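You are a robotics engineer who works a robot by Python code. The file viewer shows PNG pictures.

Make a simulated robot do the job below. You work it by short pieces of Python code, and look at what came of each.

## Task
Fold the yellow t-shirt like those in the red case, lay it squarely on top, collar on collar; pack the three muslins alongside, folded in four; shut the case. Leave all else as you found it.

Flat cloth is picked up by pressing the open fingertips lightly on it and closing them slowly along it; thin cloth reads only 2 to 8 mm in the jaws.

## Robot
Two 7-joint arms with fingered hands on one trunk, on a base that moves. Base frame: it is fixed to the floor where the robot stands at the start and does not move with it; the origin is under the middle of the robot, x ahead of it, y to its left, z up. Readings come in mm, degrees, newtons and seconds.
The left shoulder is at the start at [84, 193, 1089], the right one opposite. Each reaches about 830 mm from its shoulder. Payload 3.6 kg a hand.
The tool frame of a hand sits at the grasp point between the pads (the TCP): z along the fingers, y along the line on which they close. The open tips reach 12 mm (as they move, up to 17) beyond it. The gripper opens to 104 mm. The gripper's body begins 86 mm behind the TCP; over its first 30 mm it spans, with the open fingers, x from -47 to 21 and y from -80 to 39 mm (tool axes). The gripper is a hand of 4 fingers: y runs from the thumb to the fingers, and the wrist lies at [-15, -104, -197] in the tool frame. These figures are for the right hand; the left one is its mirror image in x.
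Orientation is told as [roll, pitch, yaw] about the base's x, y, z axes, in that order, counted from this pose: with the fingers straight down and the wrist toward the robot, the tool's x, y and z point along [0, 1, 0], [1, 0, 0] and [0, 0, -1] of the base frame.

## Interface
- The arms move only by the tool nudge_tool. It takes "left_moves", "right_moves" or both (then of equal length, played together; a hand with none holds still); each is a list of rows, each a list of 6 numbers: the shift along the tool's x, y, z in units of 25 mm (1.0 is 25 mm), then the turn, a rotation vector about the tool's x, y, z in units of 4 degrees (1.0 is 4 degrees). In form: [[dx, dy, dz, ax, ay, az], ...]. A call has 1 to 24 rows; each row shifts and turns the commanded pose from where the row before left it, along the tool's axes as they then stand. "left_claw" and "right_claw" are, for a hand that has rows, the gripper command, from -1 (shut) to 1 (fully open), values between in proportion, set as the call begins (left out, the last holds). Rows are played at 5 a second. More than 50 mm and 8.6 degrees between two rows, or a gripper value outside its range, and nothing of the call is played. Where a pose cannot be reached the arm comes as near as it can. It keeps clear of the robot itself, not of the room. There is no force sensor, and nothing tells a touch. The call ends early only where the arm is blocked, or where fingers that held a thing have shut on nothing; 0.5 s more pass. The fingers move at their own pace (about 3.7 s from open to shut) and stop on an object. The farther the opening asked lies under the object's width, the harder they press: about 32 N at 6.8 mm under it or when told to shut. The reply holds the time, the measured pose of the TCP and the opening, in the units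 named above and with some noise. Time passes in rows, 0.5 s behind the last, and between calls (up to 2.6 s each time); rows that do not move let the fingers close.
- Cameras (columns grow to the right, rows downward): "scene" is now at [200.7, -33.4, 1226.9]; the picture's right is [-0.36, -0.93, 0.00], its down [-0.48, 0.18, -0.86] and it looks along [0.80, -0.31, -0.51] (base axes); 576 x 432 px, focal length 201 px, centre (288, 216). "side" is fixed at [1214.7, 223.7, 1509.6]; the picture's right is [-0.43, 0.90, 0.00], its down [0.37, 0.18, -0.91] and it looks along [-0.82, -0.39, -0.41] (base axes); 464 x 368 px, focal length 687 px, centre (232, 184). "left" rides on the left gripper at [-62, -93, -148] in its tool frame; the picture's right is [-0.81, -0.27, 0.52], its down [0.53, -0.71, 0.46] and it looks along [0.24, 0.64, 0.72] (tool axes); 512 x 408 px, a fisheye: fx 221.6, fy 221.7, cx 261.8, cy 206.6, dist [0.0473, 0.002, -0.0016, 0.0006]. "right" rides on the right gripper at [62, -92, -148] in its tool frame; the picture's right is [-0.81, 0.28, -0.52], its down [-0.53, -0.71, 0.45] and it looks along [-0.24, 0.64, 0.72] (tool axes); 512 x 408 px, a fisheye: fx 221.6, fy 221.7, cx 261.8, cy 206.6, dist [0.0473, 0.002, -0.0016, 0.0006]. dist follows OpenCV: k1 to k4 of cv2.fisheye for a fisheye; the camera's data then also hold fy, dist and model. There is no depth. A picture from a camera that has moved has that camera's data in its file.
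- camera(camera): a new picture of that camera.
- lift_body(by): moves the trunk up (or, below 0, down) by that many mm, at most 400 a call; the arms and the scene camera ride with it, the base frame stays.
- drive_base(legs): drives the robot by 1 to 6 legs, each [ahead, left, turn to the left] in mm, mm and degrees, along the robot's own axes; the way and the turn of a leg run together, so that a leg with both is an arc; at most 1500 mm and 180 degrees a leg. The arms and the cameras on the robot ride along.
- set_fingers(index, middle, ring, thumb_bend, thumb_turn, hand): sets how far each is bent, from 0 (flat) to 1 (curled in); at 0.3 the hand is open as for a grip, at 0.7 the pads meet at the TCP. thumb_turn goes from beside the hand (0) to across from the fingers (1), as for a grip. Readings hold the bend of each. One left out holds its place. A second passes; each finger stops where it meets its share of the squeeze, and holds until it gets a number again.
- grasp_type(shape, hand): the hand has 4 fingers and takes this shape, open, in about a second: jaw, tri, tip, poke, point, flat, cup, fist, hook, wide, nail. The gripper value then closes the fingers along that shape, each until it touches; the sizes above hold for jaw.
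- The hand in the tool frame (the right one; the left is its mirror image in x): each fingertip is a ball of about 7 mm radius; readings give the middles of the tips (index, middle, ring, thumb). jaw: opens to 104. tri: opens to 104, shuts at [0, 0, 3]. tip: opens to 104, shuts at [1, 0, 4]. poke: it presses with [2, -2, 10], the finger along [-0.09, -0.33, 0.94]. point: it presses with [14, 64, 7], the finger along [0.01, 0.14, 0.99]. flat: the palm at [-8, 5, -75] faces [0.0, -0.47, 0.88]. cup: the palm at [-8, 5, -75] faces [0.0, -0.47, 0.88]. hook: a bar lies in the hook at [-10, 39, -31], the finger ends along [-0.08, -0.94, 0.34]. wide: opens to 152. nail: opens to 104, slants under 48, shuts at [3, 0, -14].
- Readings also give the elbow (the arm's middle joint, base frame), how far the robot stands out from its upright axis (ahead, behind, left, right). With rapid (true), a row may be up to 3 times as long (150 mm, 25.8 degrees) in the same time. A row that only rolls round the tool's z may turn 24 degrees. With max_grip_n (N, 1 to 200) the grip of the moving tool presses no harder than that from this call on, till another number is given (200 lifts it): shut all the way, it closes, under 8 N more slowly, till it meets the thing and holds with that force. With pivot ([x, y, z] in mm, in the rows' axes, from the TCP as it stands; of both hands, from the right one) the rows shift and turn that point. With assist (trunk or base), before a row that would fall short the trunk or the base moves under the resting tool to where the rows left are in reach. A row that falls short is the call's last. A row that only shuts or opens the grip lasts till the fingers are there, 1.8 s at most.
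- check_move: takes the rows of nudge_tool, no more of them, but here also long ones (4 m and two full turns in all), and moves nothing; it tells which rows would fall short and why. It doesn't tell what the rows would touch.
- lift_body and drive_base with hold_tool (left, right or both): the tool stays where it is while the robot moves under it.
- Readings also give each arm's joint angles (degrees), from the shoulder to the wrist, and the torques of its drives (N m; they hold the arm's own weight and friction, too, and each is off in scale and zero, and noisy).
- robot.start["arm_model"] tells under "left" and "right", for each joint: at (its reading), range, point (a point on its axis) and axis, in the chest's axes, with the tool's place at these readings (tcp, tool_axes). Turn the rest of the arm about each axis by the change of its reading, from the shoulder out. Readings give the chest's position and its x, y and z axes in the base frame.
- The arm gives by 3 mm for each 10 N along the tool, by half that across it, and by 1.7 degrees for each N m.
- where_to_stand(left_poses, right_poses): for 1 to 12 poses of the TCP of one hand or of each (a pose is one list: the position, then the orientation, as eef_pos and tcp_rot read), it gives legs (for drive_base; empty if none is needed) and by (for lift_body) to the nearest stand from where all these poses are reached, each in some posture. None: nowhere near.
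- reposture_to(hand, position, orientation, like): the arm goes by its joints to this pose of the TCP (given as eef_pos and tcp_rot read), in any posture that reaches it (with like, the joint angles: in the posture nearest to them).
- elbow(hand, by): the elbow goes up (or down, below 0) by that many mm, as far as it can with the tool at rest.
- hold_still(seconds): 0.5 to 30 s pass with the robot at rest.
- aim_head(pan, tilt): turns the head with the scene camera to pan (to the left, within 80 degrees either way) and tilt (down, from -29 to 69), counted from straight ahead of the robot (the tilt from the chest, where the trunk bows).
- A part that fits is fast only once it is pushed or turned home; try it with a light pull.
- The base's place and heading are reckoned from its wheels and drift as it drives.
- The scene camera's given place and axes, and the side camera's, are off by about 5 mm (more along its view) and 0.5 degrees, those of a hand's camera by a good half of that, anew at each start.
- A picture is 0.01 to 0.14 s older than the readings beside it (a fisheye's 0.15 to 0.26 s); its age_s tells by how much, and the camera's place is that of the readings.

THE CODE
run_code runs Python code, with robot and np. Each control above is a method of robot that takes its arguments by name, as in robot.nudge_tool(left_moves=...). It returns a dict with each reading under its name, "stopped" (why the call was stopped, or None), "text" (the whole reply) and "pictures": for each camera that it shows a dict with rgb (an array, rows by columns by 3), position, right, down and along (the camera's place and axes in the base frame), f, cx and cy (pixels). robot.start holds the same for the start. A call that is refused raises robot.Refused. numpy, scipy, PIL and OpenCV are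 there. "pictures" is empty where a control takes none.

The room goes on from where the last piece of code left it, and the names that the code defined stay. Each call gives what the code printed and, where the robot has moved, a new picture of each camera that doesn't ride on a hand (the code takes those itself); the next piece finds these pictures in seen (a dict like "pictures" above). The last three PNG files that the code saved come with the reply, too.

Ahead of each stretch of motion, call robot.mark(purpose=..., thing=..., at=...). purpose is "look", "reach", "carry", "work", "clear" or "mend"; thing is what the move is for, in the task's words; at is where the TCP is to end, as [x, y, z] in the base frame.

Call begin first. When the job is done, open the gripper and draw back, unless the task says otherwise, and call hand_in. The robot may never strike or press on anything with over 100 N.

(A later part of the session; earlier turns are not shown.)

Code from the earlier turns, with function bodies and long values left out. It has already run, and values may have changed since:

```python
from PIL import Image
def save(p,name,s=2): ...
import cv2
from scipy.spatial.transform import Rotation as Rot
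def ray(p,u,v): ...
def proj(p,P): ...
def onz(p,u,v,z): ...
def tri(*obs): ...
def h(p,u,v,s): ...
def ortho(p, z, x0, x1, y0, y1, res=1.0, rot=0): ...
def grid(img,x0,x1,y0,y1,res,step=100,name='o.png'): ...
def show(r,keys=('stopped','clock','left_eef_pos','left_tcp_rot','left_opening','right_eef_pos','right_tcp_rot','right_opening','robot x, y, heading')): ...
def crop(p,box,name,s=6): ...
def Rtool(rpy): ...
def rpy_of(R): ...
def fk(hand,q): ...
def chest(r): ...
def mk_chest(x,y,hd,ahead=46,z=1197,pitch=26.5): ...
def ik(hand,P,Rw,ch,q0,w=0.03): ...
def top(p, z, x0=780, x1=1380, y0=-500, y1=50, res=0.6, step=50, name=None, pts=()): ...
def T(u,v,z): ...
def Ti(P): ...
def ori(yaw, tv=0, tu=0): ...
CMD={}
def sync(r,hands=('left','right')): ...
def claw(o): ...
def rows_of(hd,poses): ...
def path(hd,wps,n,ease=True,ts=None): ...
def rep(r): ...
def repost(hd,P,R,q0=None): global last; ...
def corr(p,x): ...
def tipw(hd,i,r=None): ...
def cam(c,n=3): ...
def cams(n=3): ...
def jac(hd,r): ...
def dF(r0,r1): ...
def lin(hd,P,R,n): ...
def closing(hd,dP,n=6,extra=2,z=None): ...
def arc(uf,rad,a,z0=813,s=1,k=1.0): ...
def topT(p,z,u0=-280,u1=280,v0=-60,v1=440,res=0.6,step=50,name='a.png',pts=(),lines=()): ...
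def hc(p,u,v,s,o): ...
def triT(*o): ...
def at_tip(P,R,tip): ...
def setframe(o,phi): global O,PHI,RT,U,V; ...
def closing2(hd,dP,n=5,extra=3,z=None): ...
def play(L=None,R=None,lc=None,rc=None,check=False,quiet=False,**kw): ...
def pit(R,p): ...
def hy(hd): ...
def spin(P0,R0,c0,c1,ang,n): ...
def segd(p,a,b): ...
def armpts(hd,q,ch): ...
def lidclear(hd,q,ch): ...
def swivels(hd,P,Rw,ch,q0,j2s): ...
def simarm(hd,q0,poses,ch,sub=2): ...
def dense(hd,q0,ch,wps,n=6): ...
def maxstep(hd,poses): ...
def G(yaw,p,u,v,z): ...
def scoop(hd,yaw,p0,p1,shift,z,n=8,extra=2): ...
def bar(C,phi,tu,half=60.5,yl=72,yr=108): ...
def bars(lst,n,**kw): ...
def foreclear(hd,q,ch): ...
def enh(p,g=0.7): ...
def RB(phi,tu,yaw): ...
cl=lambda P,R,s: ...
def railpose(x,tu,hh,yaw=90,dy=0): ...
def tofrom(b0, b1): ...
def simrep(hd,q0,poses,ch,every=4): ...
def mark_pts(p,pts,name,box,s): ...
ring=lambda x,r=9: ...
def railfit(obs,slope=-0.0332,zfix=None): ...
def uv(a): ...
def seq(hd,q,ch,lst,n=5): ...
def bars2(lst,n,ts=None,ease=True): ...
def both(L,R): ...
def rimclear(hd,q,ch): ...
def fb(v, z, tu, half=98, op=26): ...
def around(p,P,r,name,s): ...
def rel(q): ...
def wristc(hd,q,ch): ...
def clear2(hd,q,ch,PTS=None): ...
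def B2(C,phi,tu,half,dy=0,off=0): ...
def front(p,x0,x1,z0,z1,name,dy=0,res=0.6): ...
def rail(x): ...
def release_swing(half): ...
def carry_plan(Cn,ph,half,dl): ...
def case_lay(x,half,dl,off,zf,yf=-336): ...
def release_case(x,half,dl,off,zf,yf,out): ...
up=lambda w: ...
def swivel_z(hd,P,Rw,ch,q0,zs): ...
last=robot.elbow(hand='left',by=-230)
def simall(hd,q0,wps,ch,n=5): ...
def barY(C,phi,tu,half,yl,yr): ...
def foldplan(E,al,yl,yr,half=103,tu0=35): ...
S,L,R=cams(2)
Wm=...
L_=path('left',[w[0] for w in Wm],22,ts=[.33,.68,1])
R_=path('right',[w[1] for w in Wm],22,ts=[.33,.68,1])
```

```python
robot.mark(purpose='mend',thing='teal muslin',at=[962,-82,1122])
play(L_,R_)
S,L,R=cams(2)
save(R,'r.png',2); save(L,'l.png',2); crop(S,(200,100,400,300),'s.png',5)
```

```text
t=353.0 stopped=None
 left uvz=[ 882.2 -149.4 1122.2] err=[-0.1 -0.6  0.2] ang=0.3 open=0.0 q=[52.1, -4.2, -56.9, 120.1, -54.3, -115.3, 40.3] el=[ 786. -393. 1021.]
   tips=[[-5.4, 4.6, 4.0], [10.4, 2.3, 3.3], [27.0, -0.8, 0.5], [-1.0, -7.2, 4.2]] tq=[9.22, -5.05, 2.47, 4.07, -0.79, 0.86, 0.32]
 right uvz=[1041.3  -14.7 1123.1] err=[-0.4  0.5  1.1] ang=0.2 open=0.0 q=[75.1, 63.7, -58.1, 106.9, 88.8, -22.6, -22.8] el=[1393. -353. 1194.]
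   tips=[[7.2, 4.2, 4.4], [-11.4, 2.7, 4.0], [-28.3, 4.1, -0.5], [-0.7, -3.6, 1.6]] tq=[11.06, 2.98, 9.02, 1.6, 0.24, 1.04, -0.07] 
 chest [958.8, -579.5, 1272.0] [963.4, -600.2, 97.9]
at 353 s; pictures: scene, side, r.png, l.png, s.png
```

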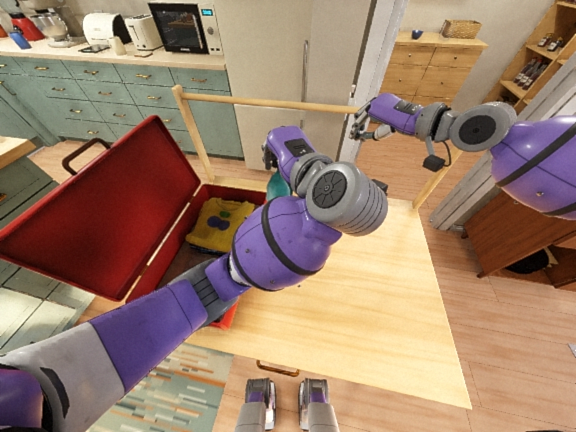

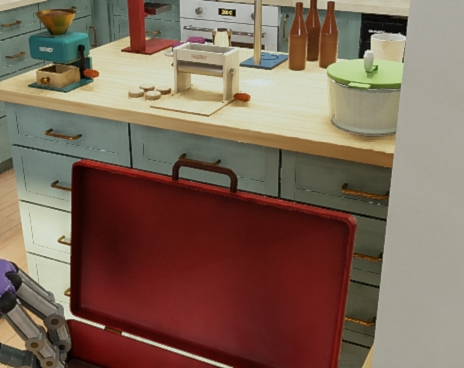

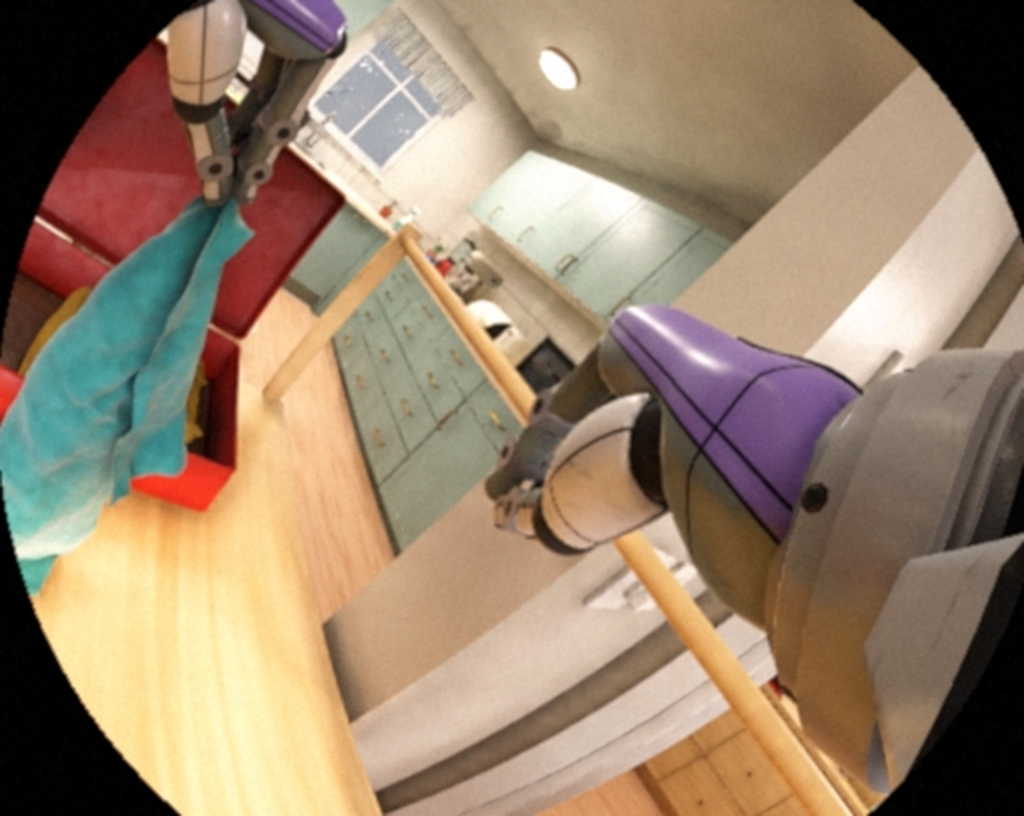

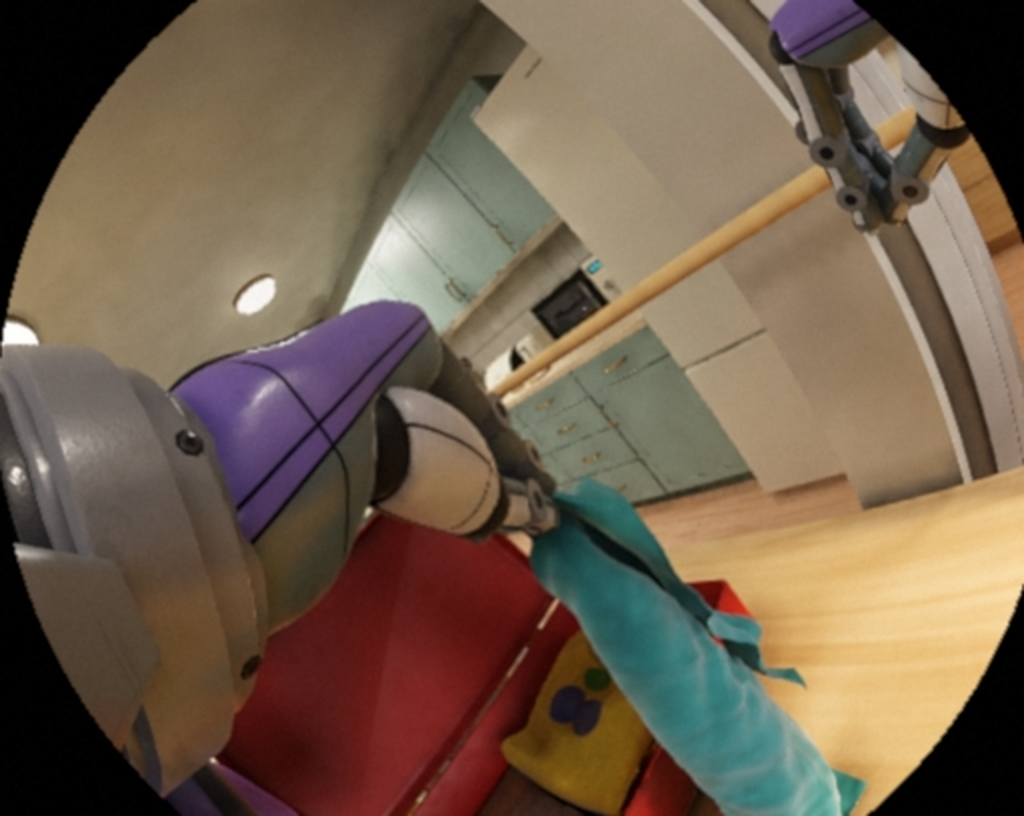

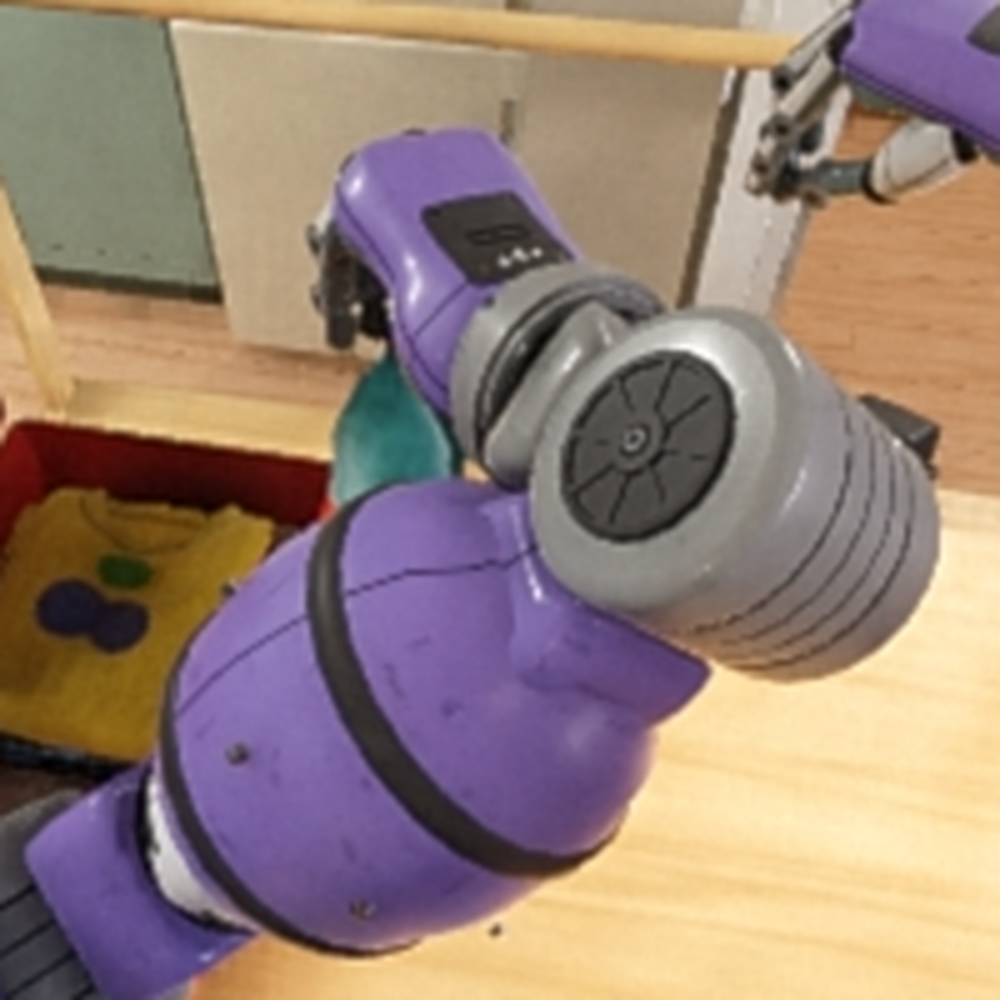

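```python
S,L,R=cams(4)
crop(R,(0,85,150,315),'r.png',5)
crop(L,(255,225,455,408),'l.png',5)
```

```text
at 354 s; pictures: r.png, l.png
```

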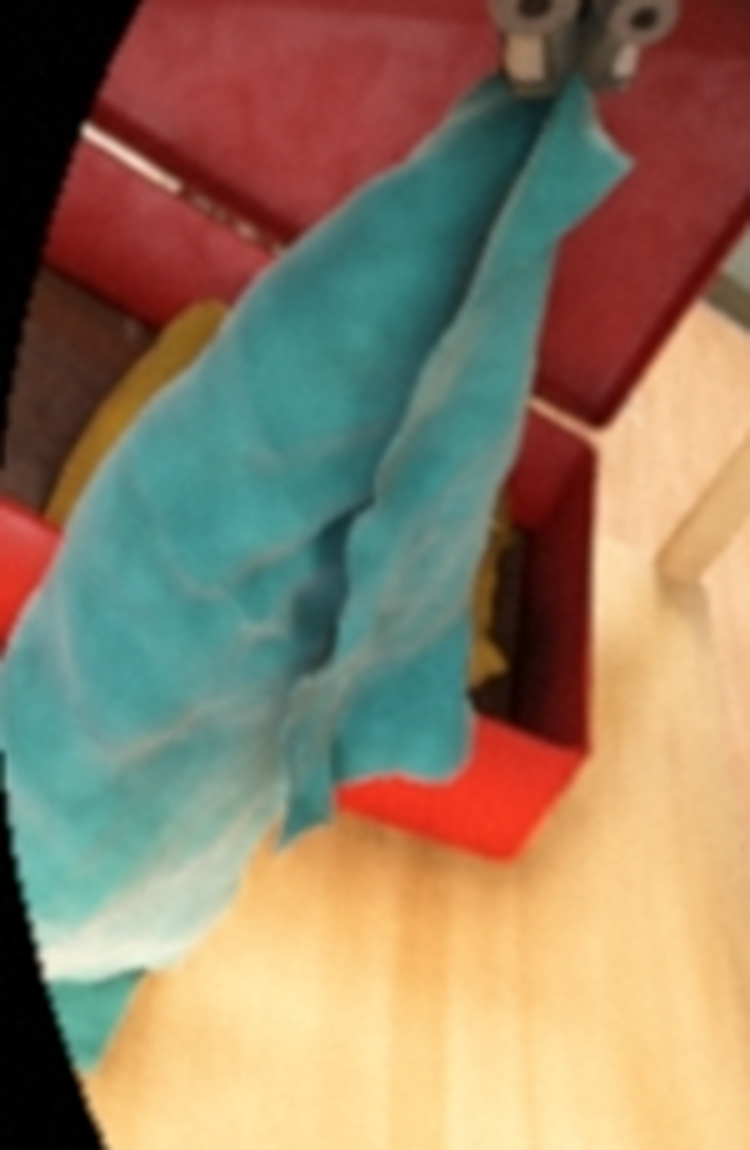

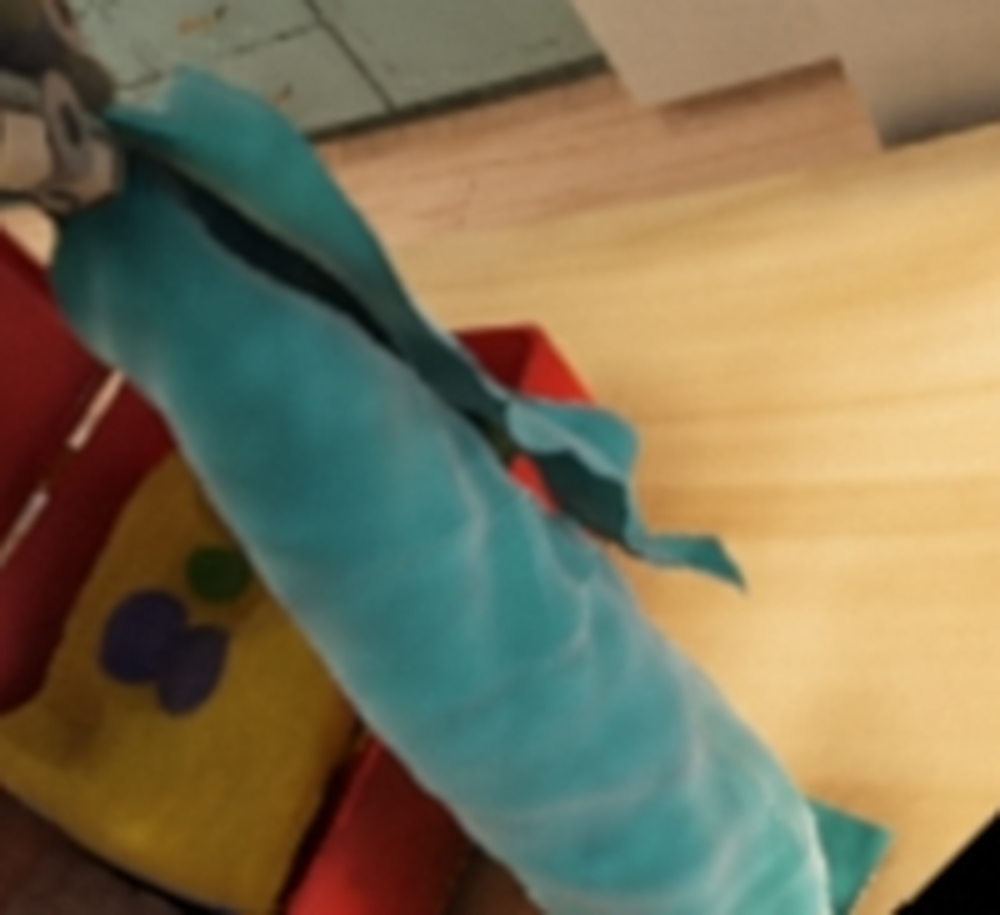

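```python
oR=(0,85);oL=(255,225)
for nm,a,b in[('B tip',(276,852),(746,592)),('B2',(331,820),(712,535)),('low corner',(92,1075),(890,832)),('flap top',(634,162),(180,68)),('lobe',(465,775),(635,430)),('lobe2',(340,785),(630,540)),('lobe3',(465,775),(630,540))]:
    print(nm,tri(hc(R,*a,5,oR),hc(L,*b,5,oL)))
```

```text
B tip (array([ 914.2, -118.4,  907.1]), [1.3, 1.4])
B2 (array([ 905.1, -105.8,  915.6]), [1.5, 1.6])
low corner (array([ 936.6, -152.1,  809. ]), [0.7, 0.7])
flap top (array([ 884.9, -121.9, 1108.1]), [1.3, 1.5])
lobe (array([870.7, -65.5, 911.8]), [3.0, 3.2])
lobe2 (array([872.7, -98.2, 897. ]), [0.3, 0.3])
lobe3 (array([858.5, -72.6, 889.3]), [11.9, 12.9])
at 354 s; pictures: none, as the robot has not moved
```

```python
setframe((0,0),0)
def RY(yaw,side,back=0):
    # closing direction yaw; top leans to the hand's right by side, toward the thumb by back
    return Rot.from_euler('z',yaw-90,degrees=True).as_matrix()@Rot.from_euler('y',side,degrees=True).as_matrix()@Rot.from_euler('x',back,degrees=True).as_matrix()@Rtool([0,0,90])
L_=path('left',[([925,-150,1145],RB(10,38,82)),([985,-140,1160],RB(-28,38,82))],18)
R_=path('right',[([1110,-30,1085],RY(125,15,26)),([1150,-90,985],RY(105,48,5))],18)
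both(L_,R_)
print(R_[-1][1].round(2))
play(L_,R_,check=True)
```

```text
steps [7.6 4.7] [15.  5.] cam 136.0
left maxerr 0.0 fore 184 lid 184 q [ 55.  11. -40. 131.  19. -75.  18.] el [ 695. -389. 1034.] j4min 121
right maxerr 0.1 fore 687 lid 526 q [ 52.  76. -55.  98. 133. -27. -10.] el [1430. -422. 1193.] j4min 98
[[-0.7 -0.2 -0.7]
 [-0.2  1.  -0.1]
 [ 0.7  0.1 -0.7]]
every row is in reach
left fingertips at the last pose, as now bent (base frame): [[992.0, -138.0, 1159.0], [978.0, -130.0, 1159.0], [962.0, -125.0, 1162.0], [984.0, -142.0, 1152.0]]
right fingertips at the last pose, as now bent (base frame): [[1142.0, -87.0, 988.0], [1153.0, -85.0, 975.0], [1167.0, -81.0, 965.0], [1150.0, -94.0, 983.0]]
at 354 s; pictures: scene, side
```

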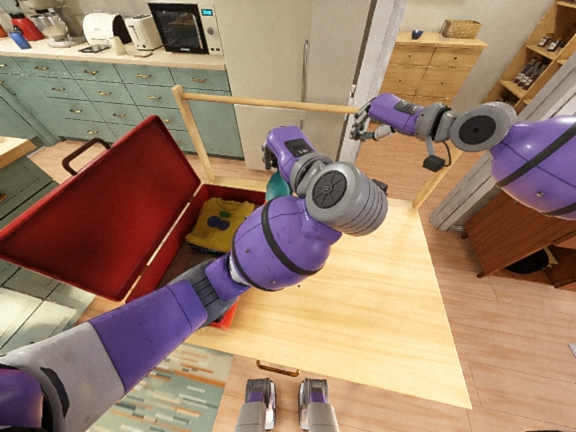

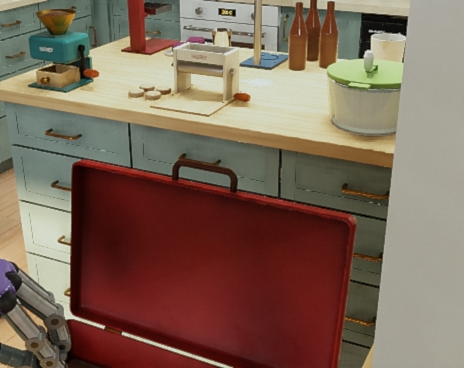

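```python
robot.mark(purpose='mend',thing='teal muslin',at=[1150,-90,985])
play(L_,R_,rc=50)
S,L,R=cams(3)
save(R,'r.png',2); save(L,'l.png',2); crop(S,(230,90,430,290),'s.png',5)
```

```text
t=357.9 stopped=None
 left uvz=[ 984.5 -139.7 1160.8] err=[-0.5  0.3  0.8] ang=0.4 open=0.0 q=[59.9, 16.9, -45.1, 131.4, 19.3, -72.0, 25.6] el=[ 664. -378. 1057.]
   tips=[[-5.7, 3.2, 4.6], [10.6, 3.2, 4.2], [27.0, -0.8, 0.5], [1.1, -6.8, 3.4]] tq=[11.18, -1.9, 4.68, 3.02, -0.74, 0.92, 0.32]
 right uvz=[1149.6  -89.3  985.8] err=[-0.4  0.7  0.8] ang=0.3 open=49.8 q=[50.1, 75.4, -53.0, 97.7, 131.9, -27.1, -9.0] el=[1430. -422. 1191.]
   tips=[[6.3, 32.2, 4.1], [-11.6, 32.5, 4.4], [-27.9, 33.8, -0.5], [0.3, -33.1, 2.8]] tq=[8.69, 6.57, 8.04, 1.89, 0.53, 0.43, -0.11] 
 chest [958.8, -579.6, 1272.0] [963.4, -600.2, 97.9]
at 358 s; pictures: scene, side, r.png, l.png, s.png
```

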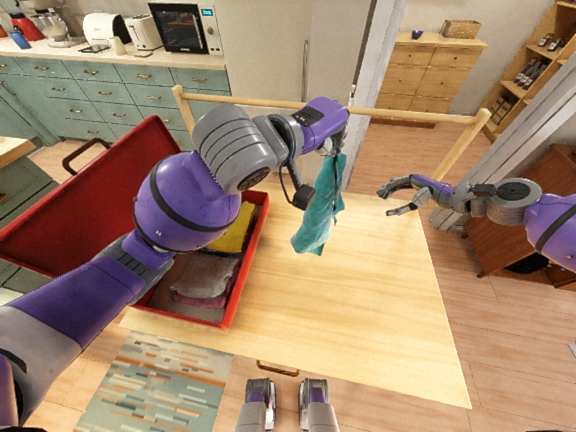

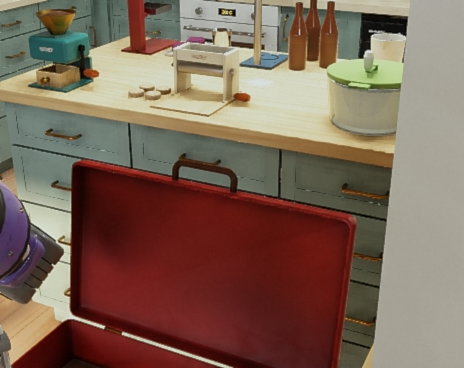

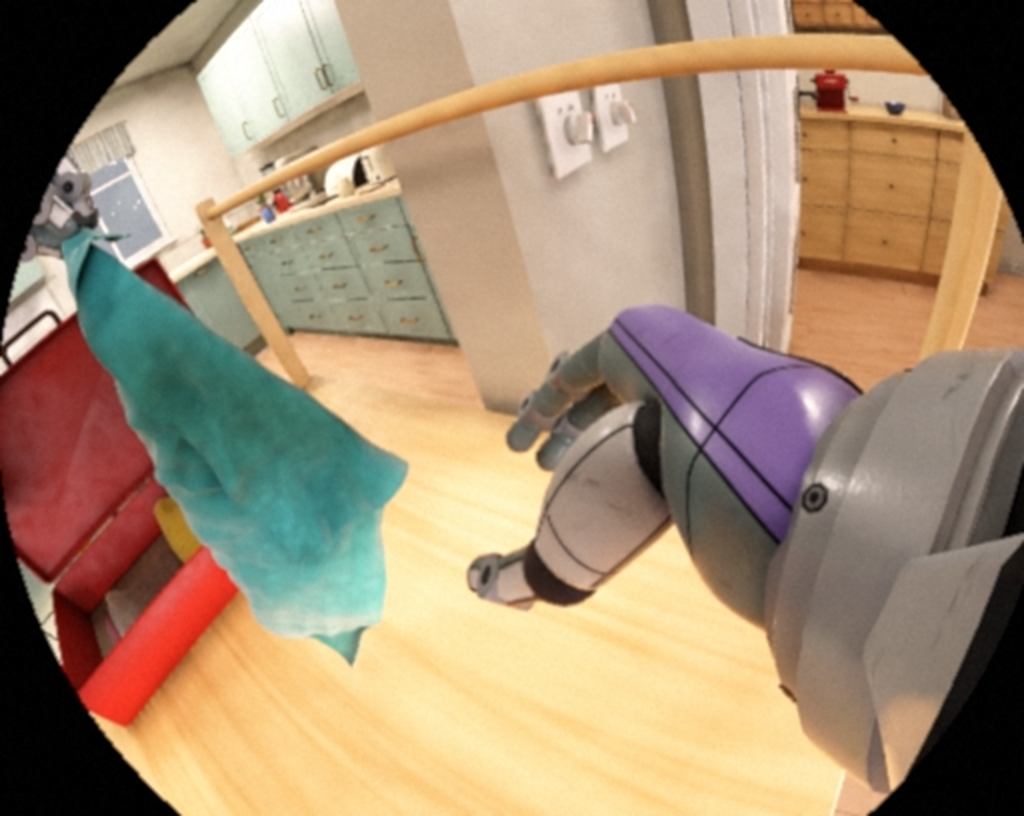

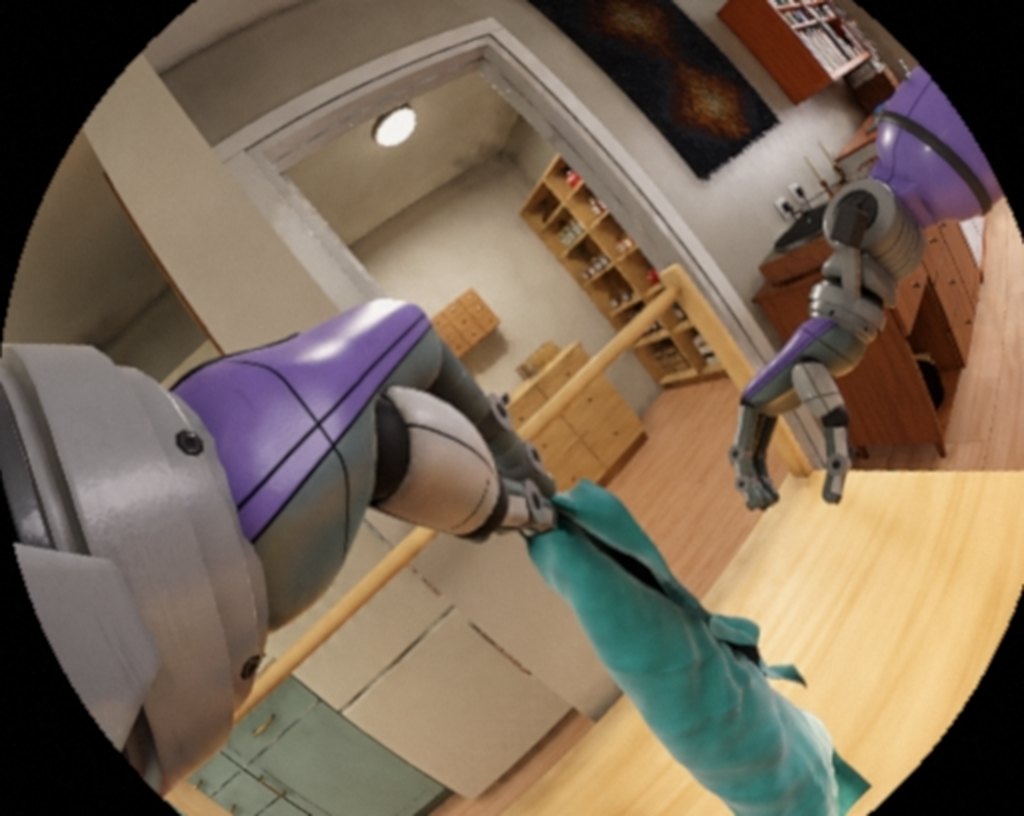

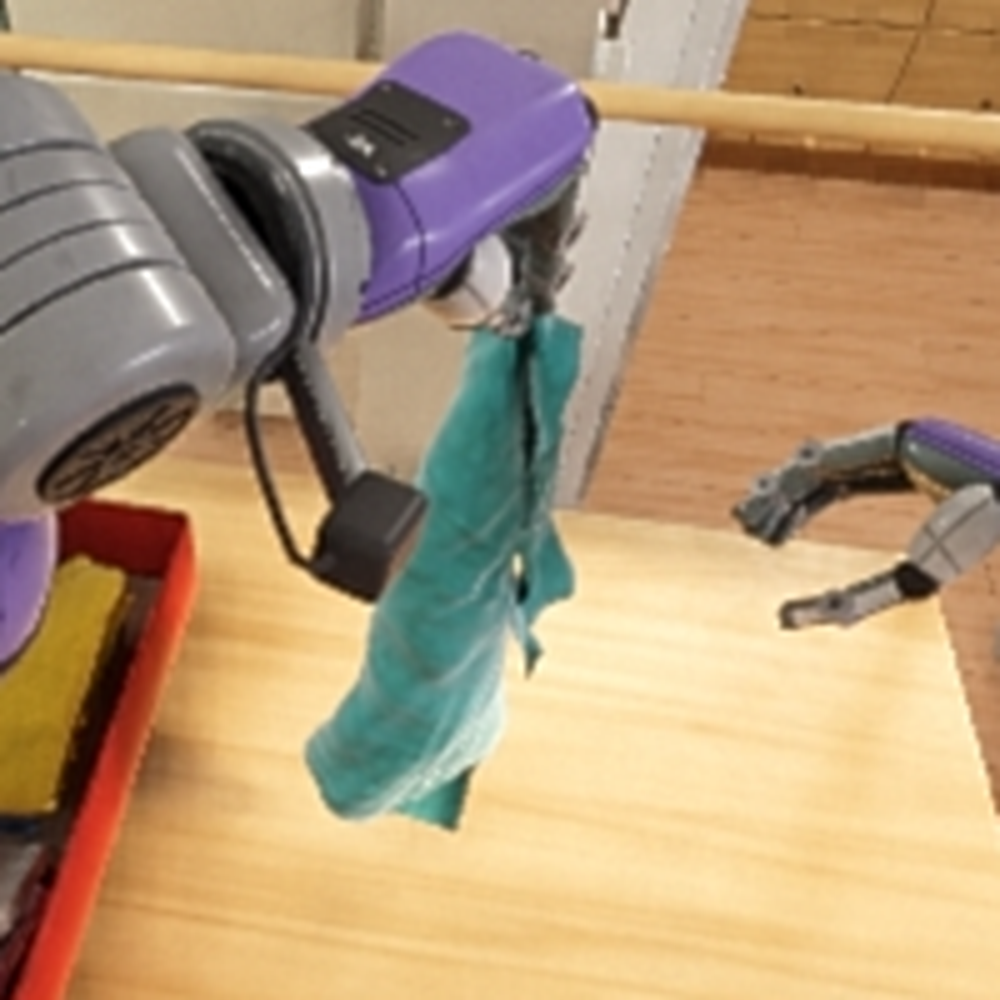

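```python
S,L,R=cams(5)
crop(enh(R),(20,100,230,345),'r.png',4)
crop(enh(L),(255,225,455,408),'l.png',5)
crop(enh(S),(280,145,360,265),'s.png',8)
```

```text
at 361 s; pictures: r.png, l.png, s.png
```

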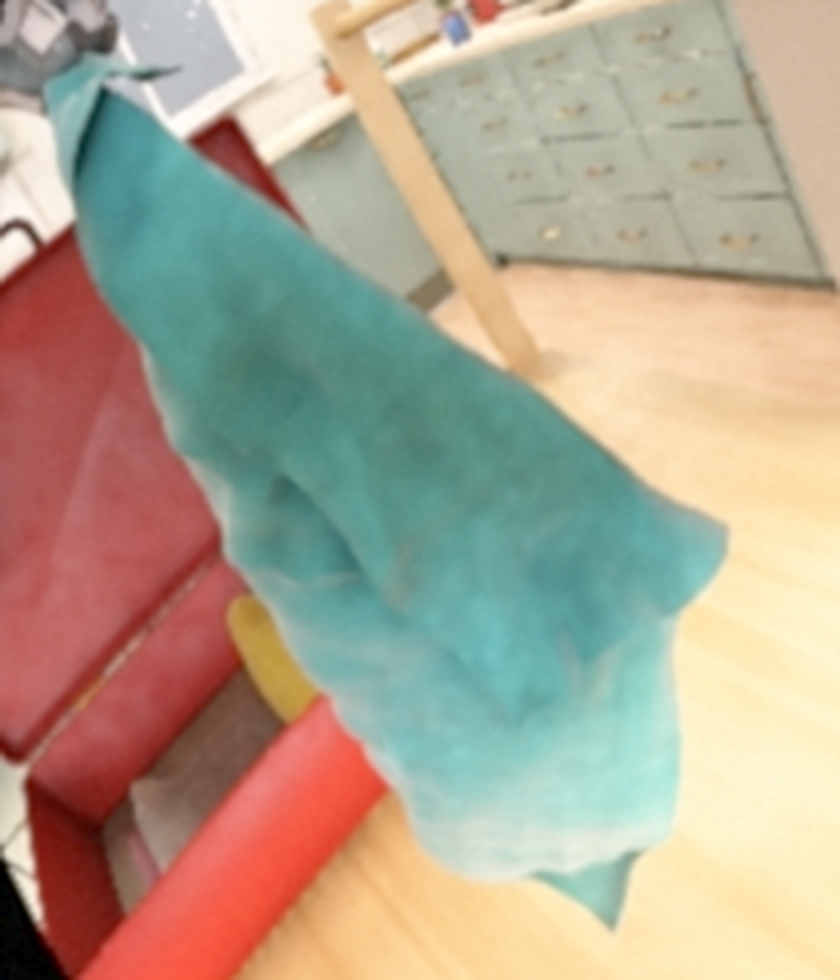

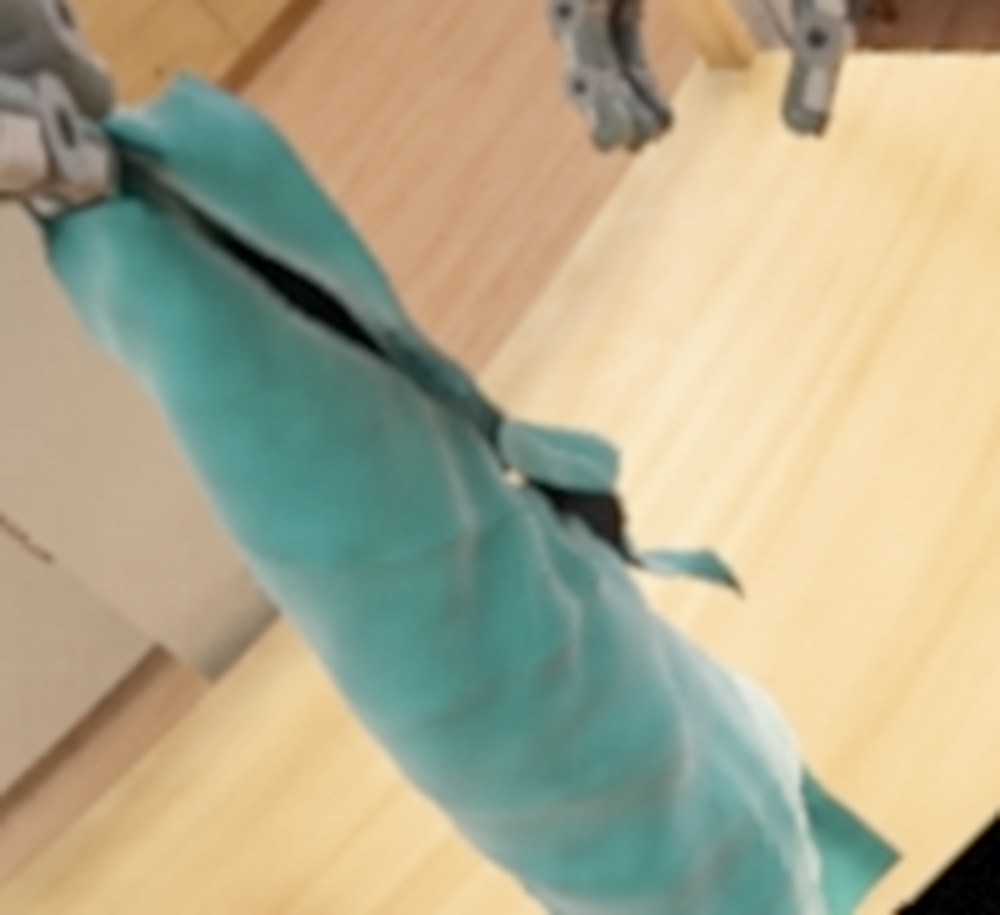

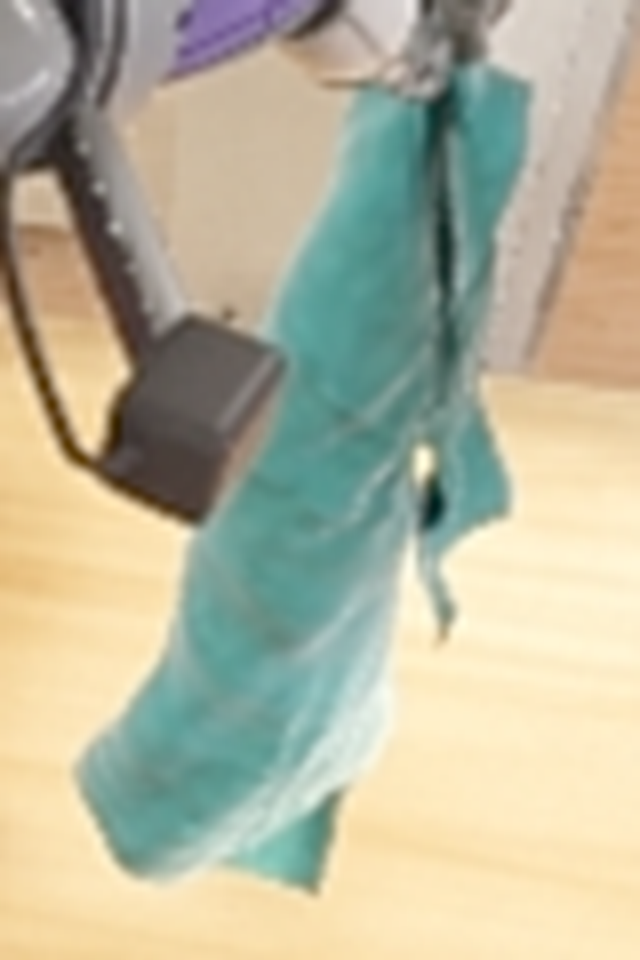

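```python
oR=(20,100);oL=(255,225);oS=(280,145)
print('tip',tri(hc(L,746,597,5,oL),hc(S,440,645,8,oS)),tri(hc(L,746,597,5,oL),hc(S,440,645,8,oS),hc(R,512,722,4,oR)))
print('lobe',tri(hc(S,510,505,8,oS),hc(R,728,530,4,oR)))
print('low',tri(hc(S,318,895,8,oS),hc(R,615,933,4,oR),hc(L,902,857,5,oL)))
print('B2',tri(hc(L,712,552,5,oL),hc(S,455,610,8,oS)))
def contrast(p,box,name,s):
    a=p['rgb'][box[1]:box[3],box[0]:box[2]].astype(np.float32)
    g=a[...,1]; lo,hi=np.percentile(g,[1,90]); g=np.clip((g-lo)/(hi-lo),0,1)
    g=cv2.resize(g,None,fx=s,fy=s,interpolation=cv2.INTER_CUBIC); b=cv2.GaussianBlur(g,(0,0),s*5)
    Image.fromarray((np.clip(0.5+(g-b)*3.5+(b-.5)*.5,0,1)*255).astype(np.uint8)).save(name)
R=cam('right',10)
contrast(R,(70,190,215,320),'r.png',7)
```

```text
tip (array([1022.6, -162.2,  950.5]), [0.7, 0.3]) (array([1022.6, -157.6,  948.1]), [2.6, 0.8, 4.4])
lobe (array([1048.3,  -78.3,  946.8]), [4.2, 9.7])
low (array([ 999.9, -190.9,  825.5]), [0.5, 1.8, 0.9])
B2 (array([1027.1, -151.3,  957.2]), [0.2, 0.1])
at 361 s; pictures: r.png
```

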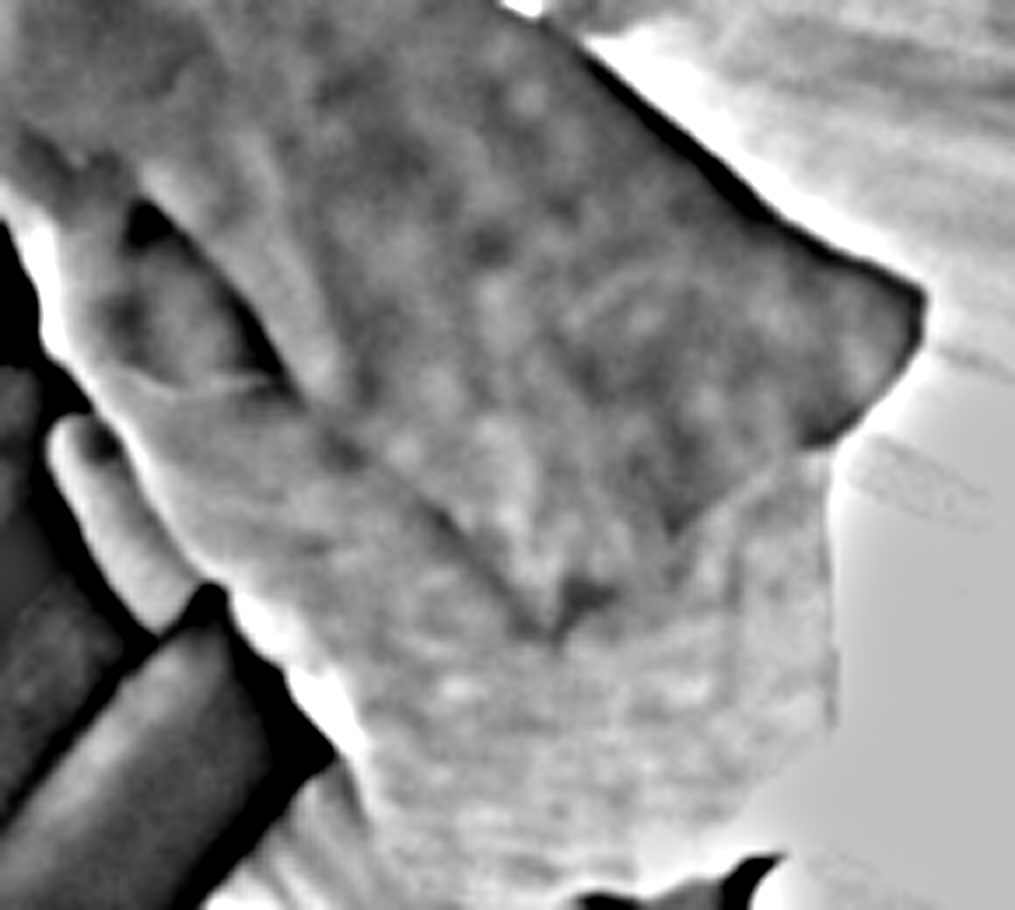

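```python
ch=chest(last)
for ang,yaw,tilt in[(22,62,68),(27,68,68),(32,72,72)]:
    print(ang,yaw,tilt)
    Pl=np.array([965,-130,1160.]); Rl=RB(ang,38,82)
    off=Rot.from_euler('z',ang+28,degrees=True).apply([38,-20,-211]); Bt=Pl+off
    Rr=RY(yaw,tilt,0); G=Bt+[0,0,20]+Rr[:,2]*12
    simall('left',last['left_joint angles'],[(Pl,Rl)],ch)
    simall('right',last['right_joint angles'],[(G-Rr[:,2]*65,Rr),(G,Rr)],ch); print(Bt.round(),G.round())
```

```text
22 62 68
   l 0 err 0.1 [  64.   -7.  -61.  118.  -35. -113.   43.] el [ 794. -349. 1065.] lid 185
   r 0 err 0.2 [ 64.  70. -93. 130. 144.  51.   1.] el [1414. -398. 1174.] lid 
   r 1 err 0.0 [ 65.  57. -93. 121. 147.  54.  -3.] el [1371. -358. 1135.] lid 
[1005. -114.  949.] [ 995. -109.  965.]
27 68 68
   l 0 err 0.1 [  54.  -15.  -56.  114.  -50. -107.   35.] el [ 843. -384. 1041.] lid 188
   r 0 err 0.1 [ 64.  72. -90. 126. 141.  39.   3.] el [1419. -404. 1180.] lid 
   r 1 err 0.0 [ 65.  59. -91. 119. 146.  44.  -2.] el [1378. -363. 1141.] lid 
[1003. -110.  949.] [ 993. -106.  965.]
32 72 72
   l 0 err 0.1 [  56.  -17.  -57.  110.  -53. -111.   37.] el [ 851. -379. 1049.] lid 191
   r 0 err 0.0 [ 27.  66. -47. 121. 140.  22.  -5.] el [1415. -451. 1126.] lid 
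   r 1 err 0.0 [ 37.  55. -56. 115. 147.  27. -16.] el [1374. -418. 1084.] lid 
[1001. -107.  949.] [ 990. -104.  965.]
at 361 s; pictures: none, as the robot has not moved
```

```python
ang,yaw,tilt=25,66,70
Pl=np.array([965,-130,1160.]); Rl=RB(ang,38,82)
Bt=Pl+Rot.from_euler('z',ang+28,degrees=True).apply([38,-20,-211])
Rr=RY(yaw,tilt,0); G=Bt+[0,0,20]+Rr[:,2]*12
L_=path('left',[(Pl,Rl)],14)
R_=path('right',[(G-Rr[:,2]*75,Rr)],14)
both(L_,R_)
robot.mark(purpose='mend',thing='teal muslin',at=[float(x) for x in R_[-1][0].round()])
play(L_,R_,rc=30)
S,L,R=cams(4)
save(enh(R),'r.png',2); crop(enh(L),(255,225,512,408),'l.png',4); crop(S,(230,90,430,290),'s.png',5)
```

```text
steps [2.  4.7] [9.2 3.7] cam 124.0
left maxerr 0.0 fore 166 lid 166 q [  62.   -9.  -60.  116.  -39. -114.   42.] el [ 808. -354. 1062.] j4min 116
right maxerr 0.1 fore 674 lid 526 q [ 38.  72. -64. 127. 140.  37.  -2.] el [1424. -437. 1156.] j4min 99
t=363.8 stopped=None
 left uvz=[ 964.7 -130.4 1160.3] err=[-0.3 -0.4  0.3] ang=0.2 open=0.0 q=[64.4, -7.9, -61.9, 116.0, -37.1, -115.2, 44.2] el=[ 800. -347. 1069.]
   tips=[[-5.4, 4.2, 5.8], [10.5, 1.1, 4.6], [27.0, -0.8, 0.5], [-1.3, -6.3, 3.5]] tq=[10.53, -5.97, 3.98, 3.87, -1.01, 0.64, 0.27]
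 right uvz=[1057.3 -135.6  991.1] err=[-0.6  0.2  0.6] ang=0.3 open=28.1 q=[36.9, 71.3, -62.1, 127.3, 141.0, 36.4, -2.3] el=[1424. -438. 1154.]
   tips=[[5.6, 22.4, 4.1], [-11.3, 23.0, 3.6], [-27.7, 22.9, 0.4], [0.7, -21.7, 3.4]] tq=[6.22, 5.47, 6.25, 4.43, -0.95, 0.21, -0.08] 
 chest [958.8, -579.6, 1272.3] [963.4, -600.2, 97.9]
at 364 s; pictures: scene, side, r.png, l.png, s.png
```

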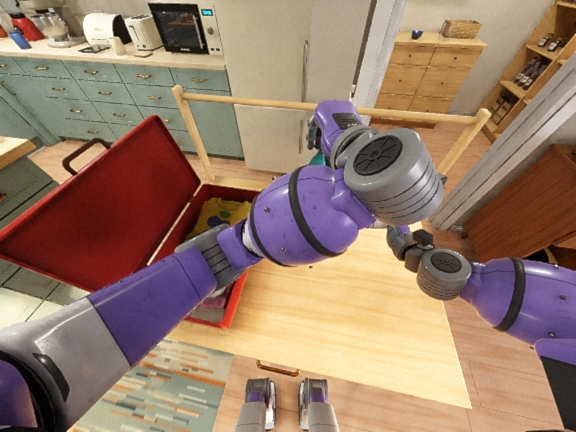

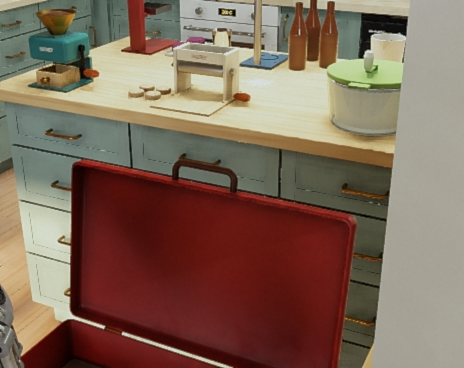

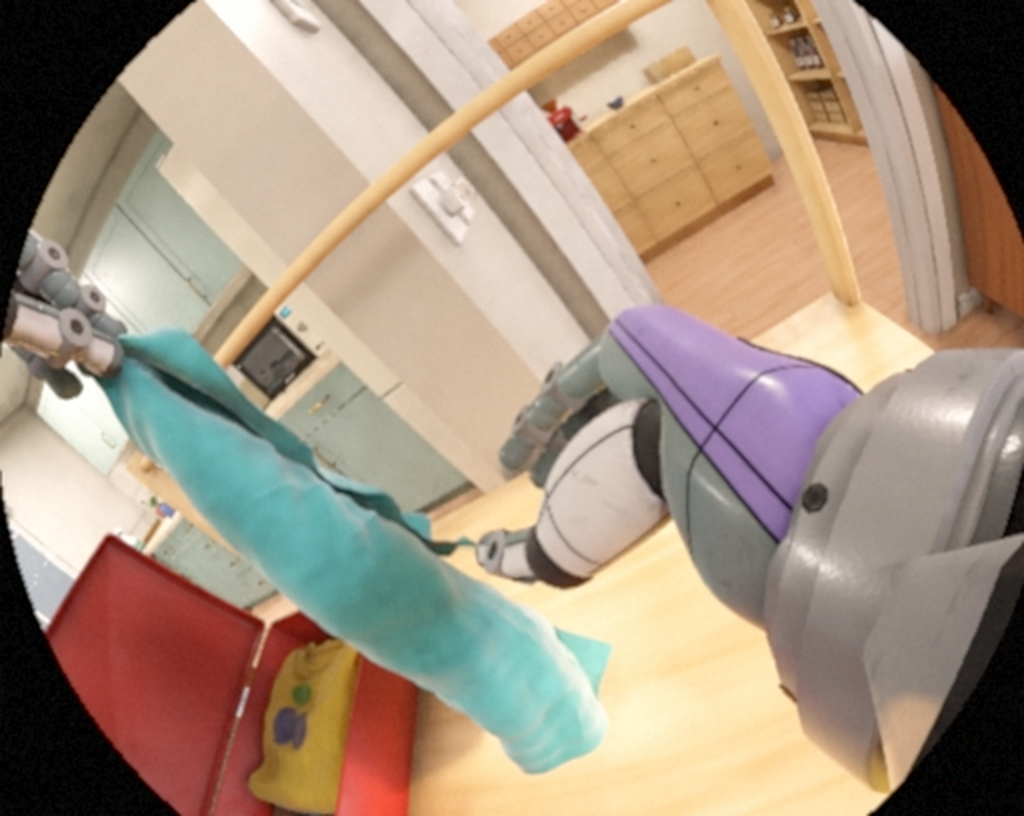

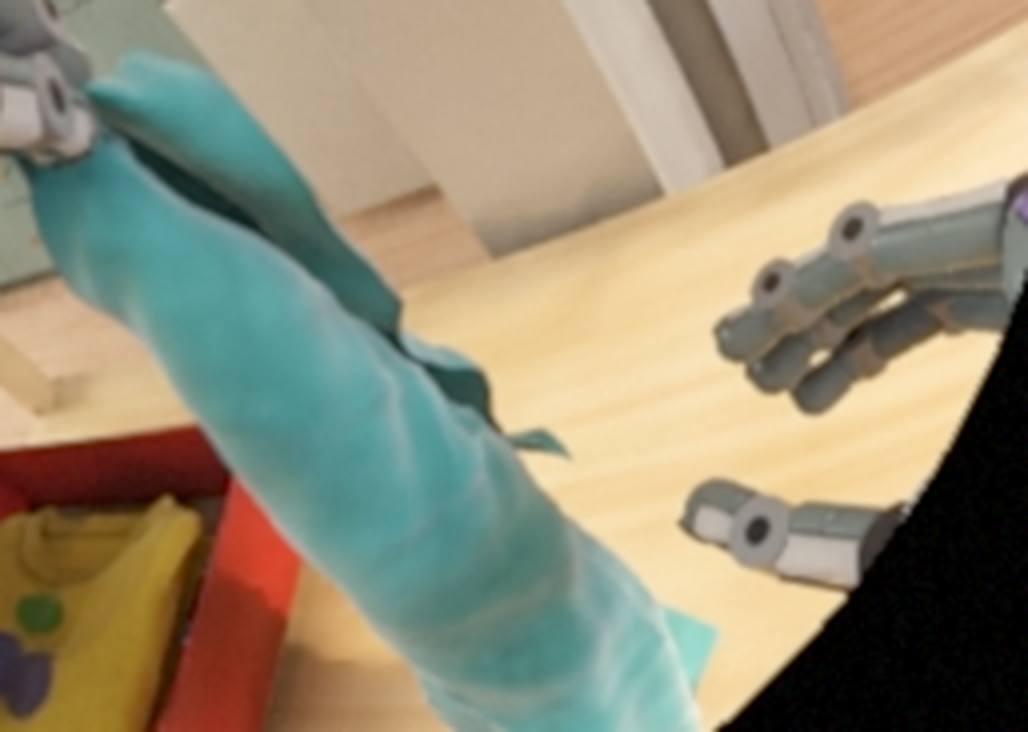

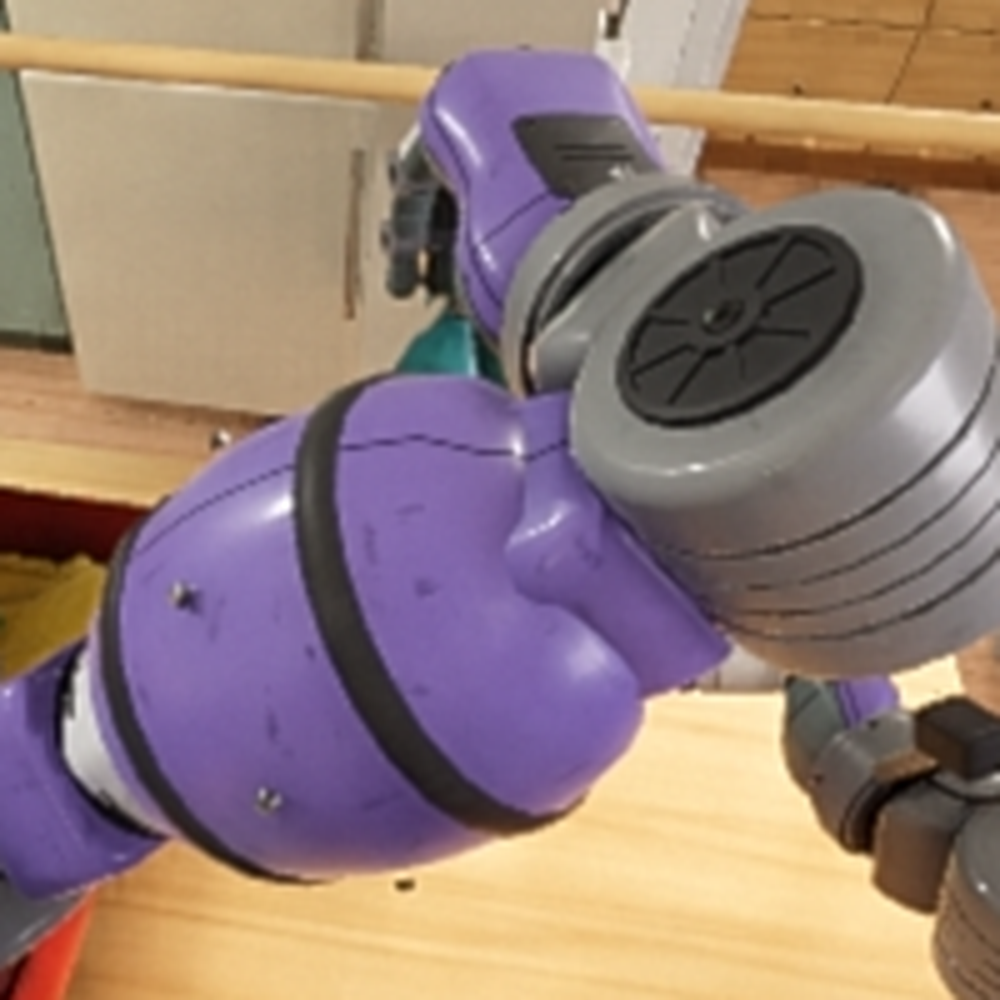

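```python
L=cam('left',5);R=cam('right',5)
crop(enh(R),(145,215,265,315),'r.png',8); crop(enh(L),(335,285,425,365),'l.png',10)
```

```text
at 365 s; pictures: r.png, l.png
```

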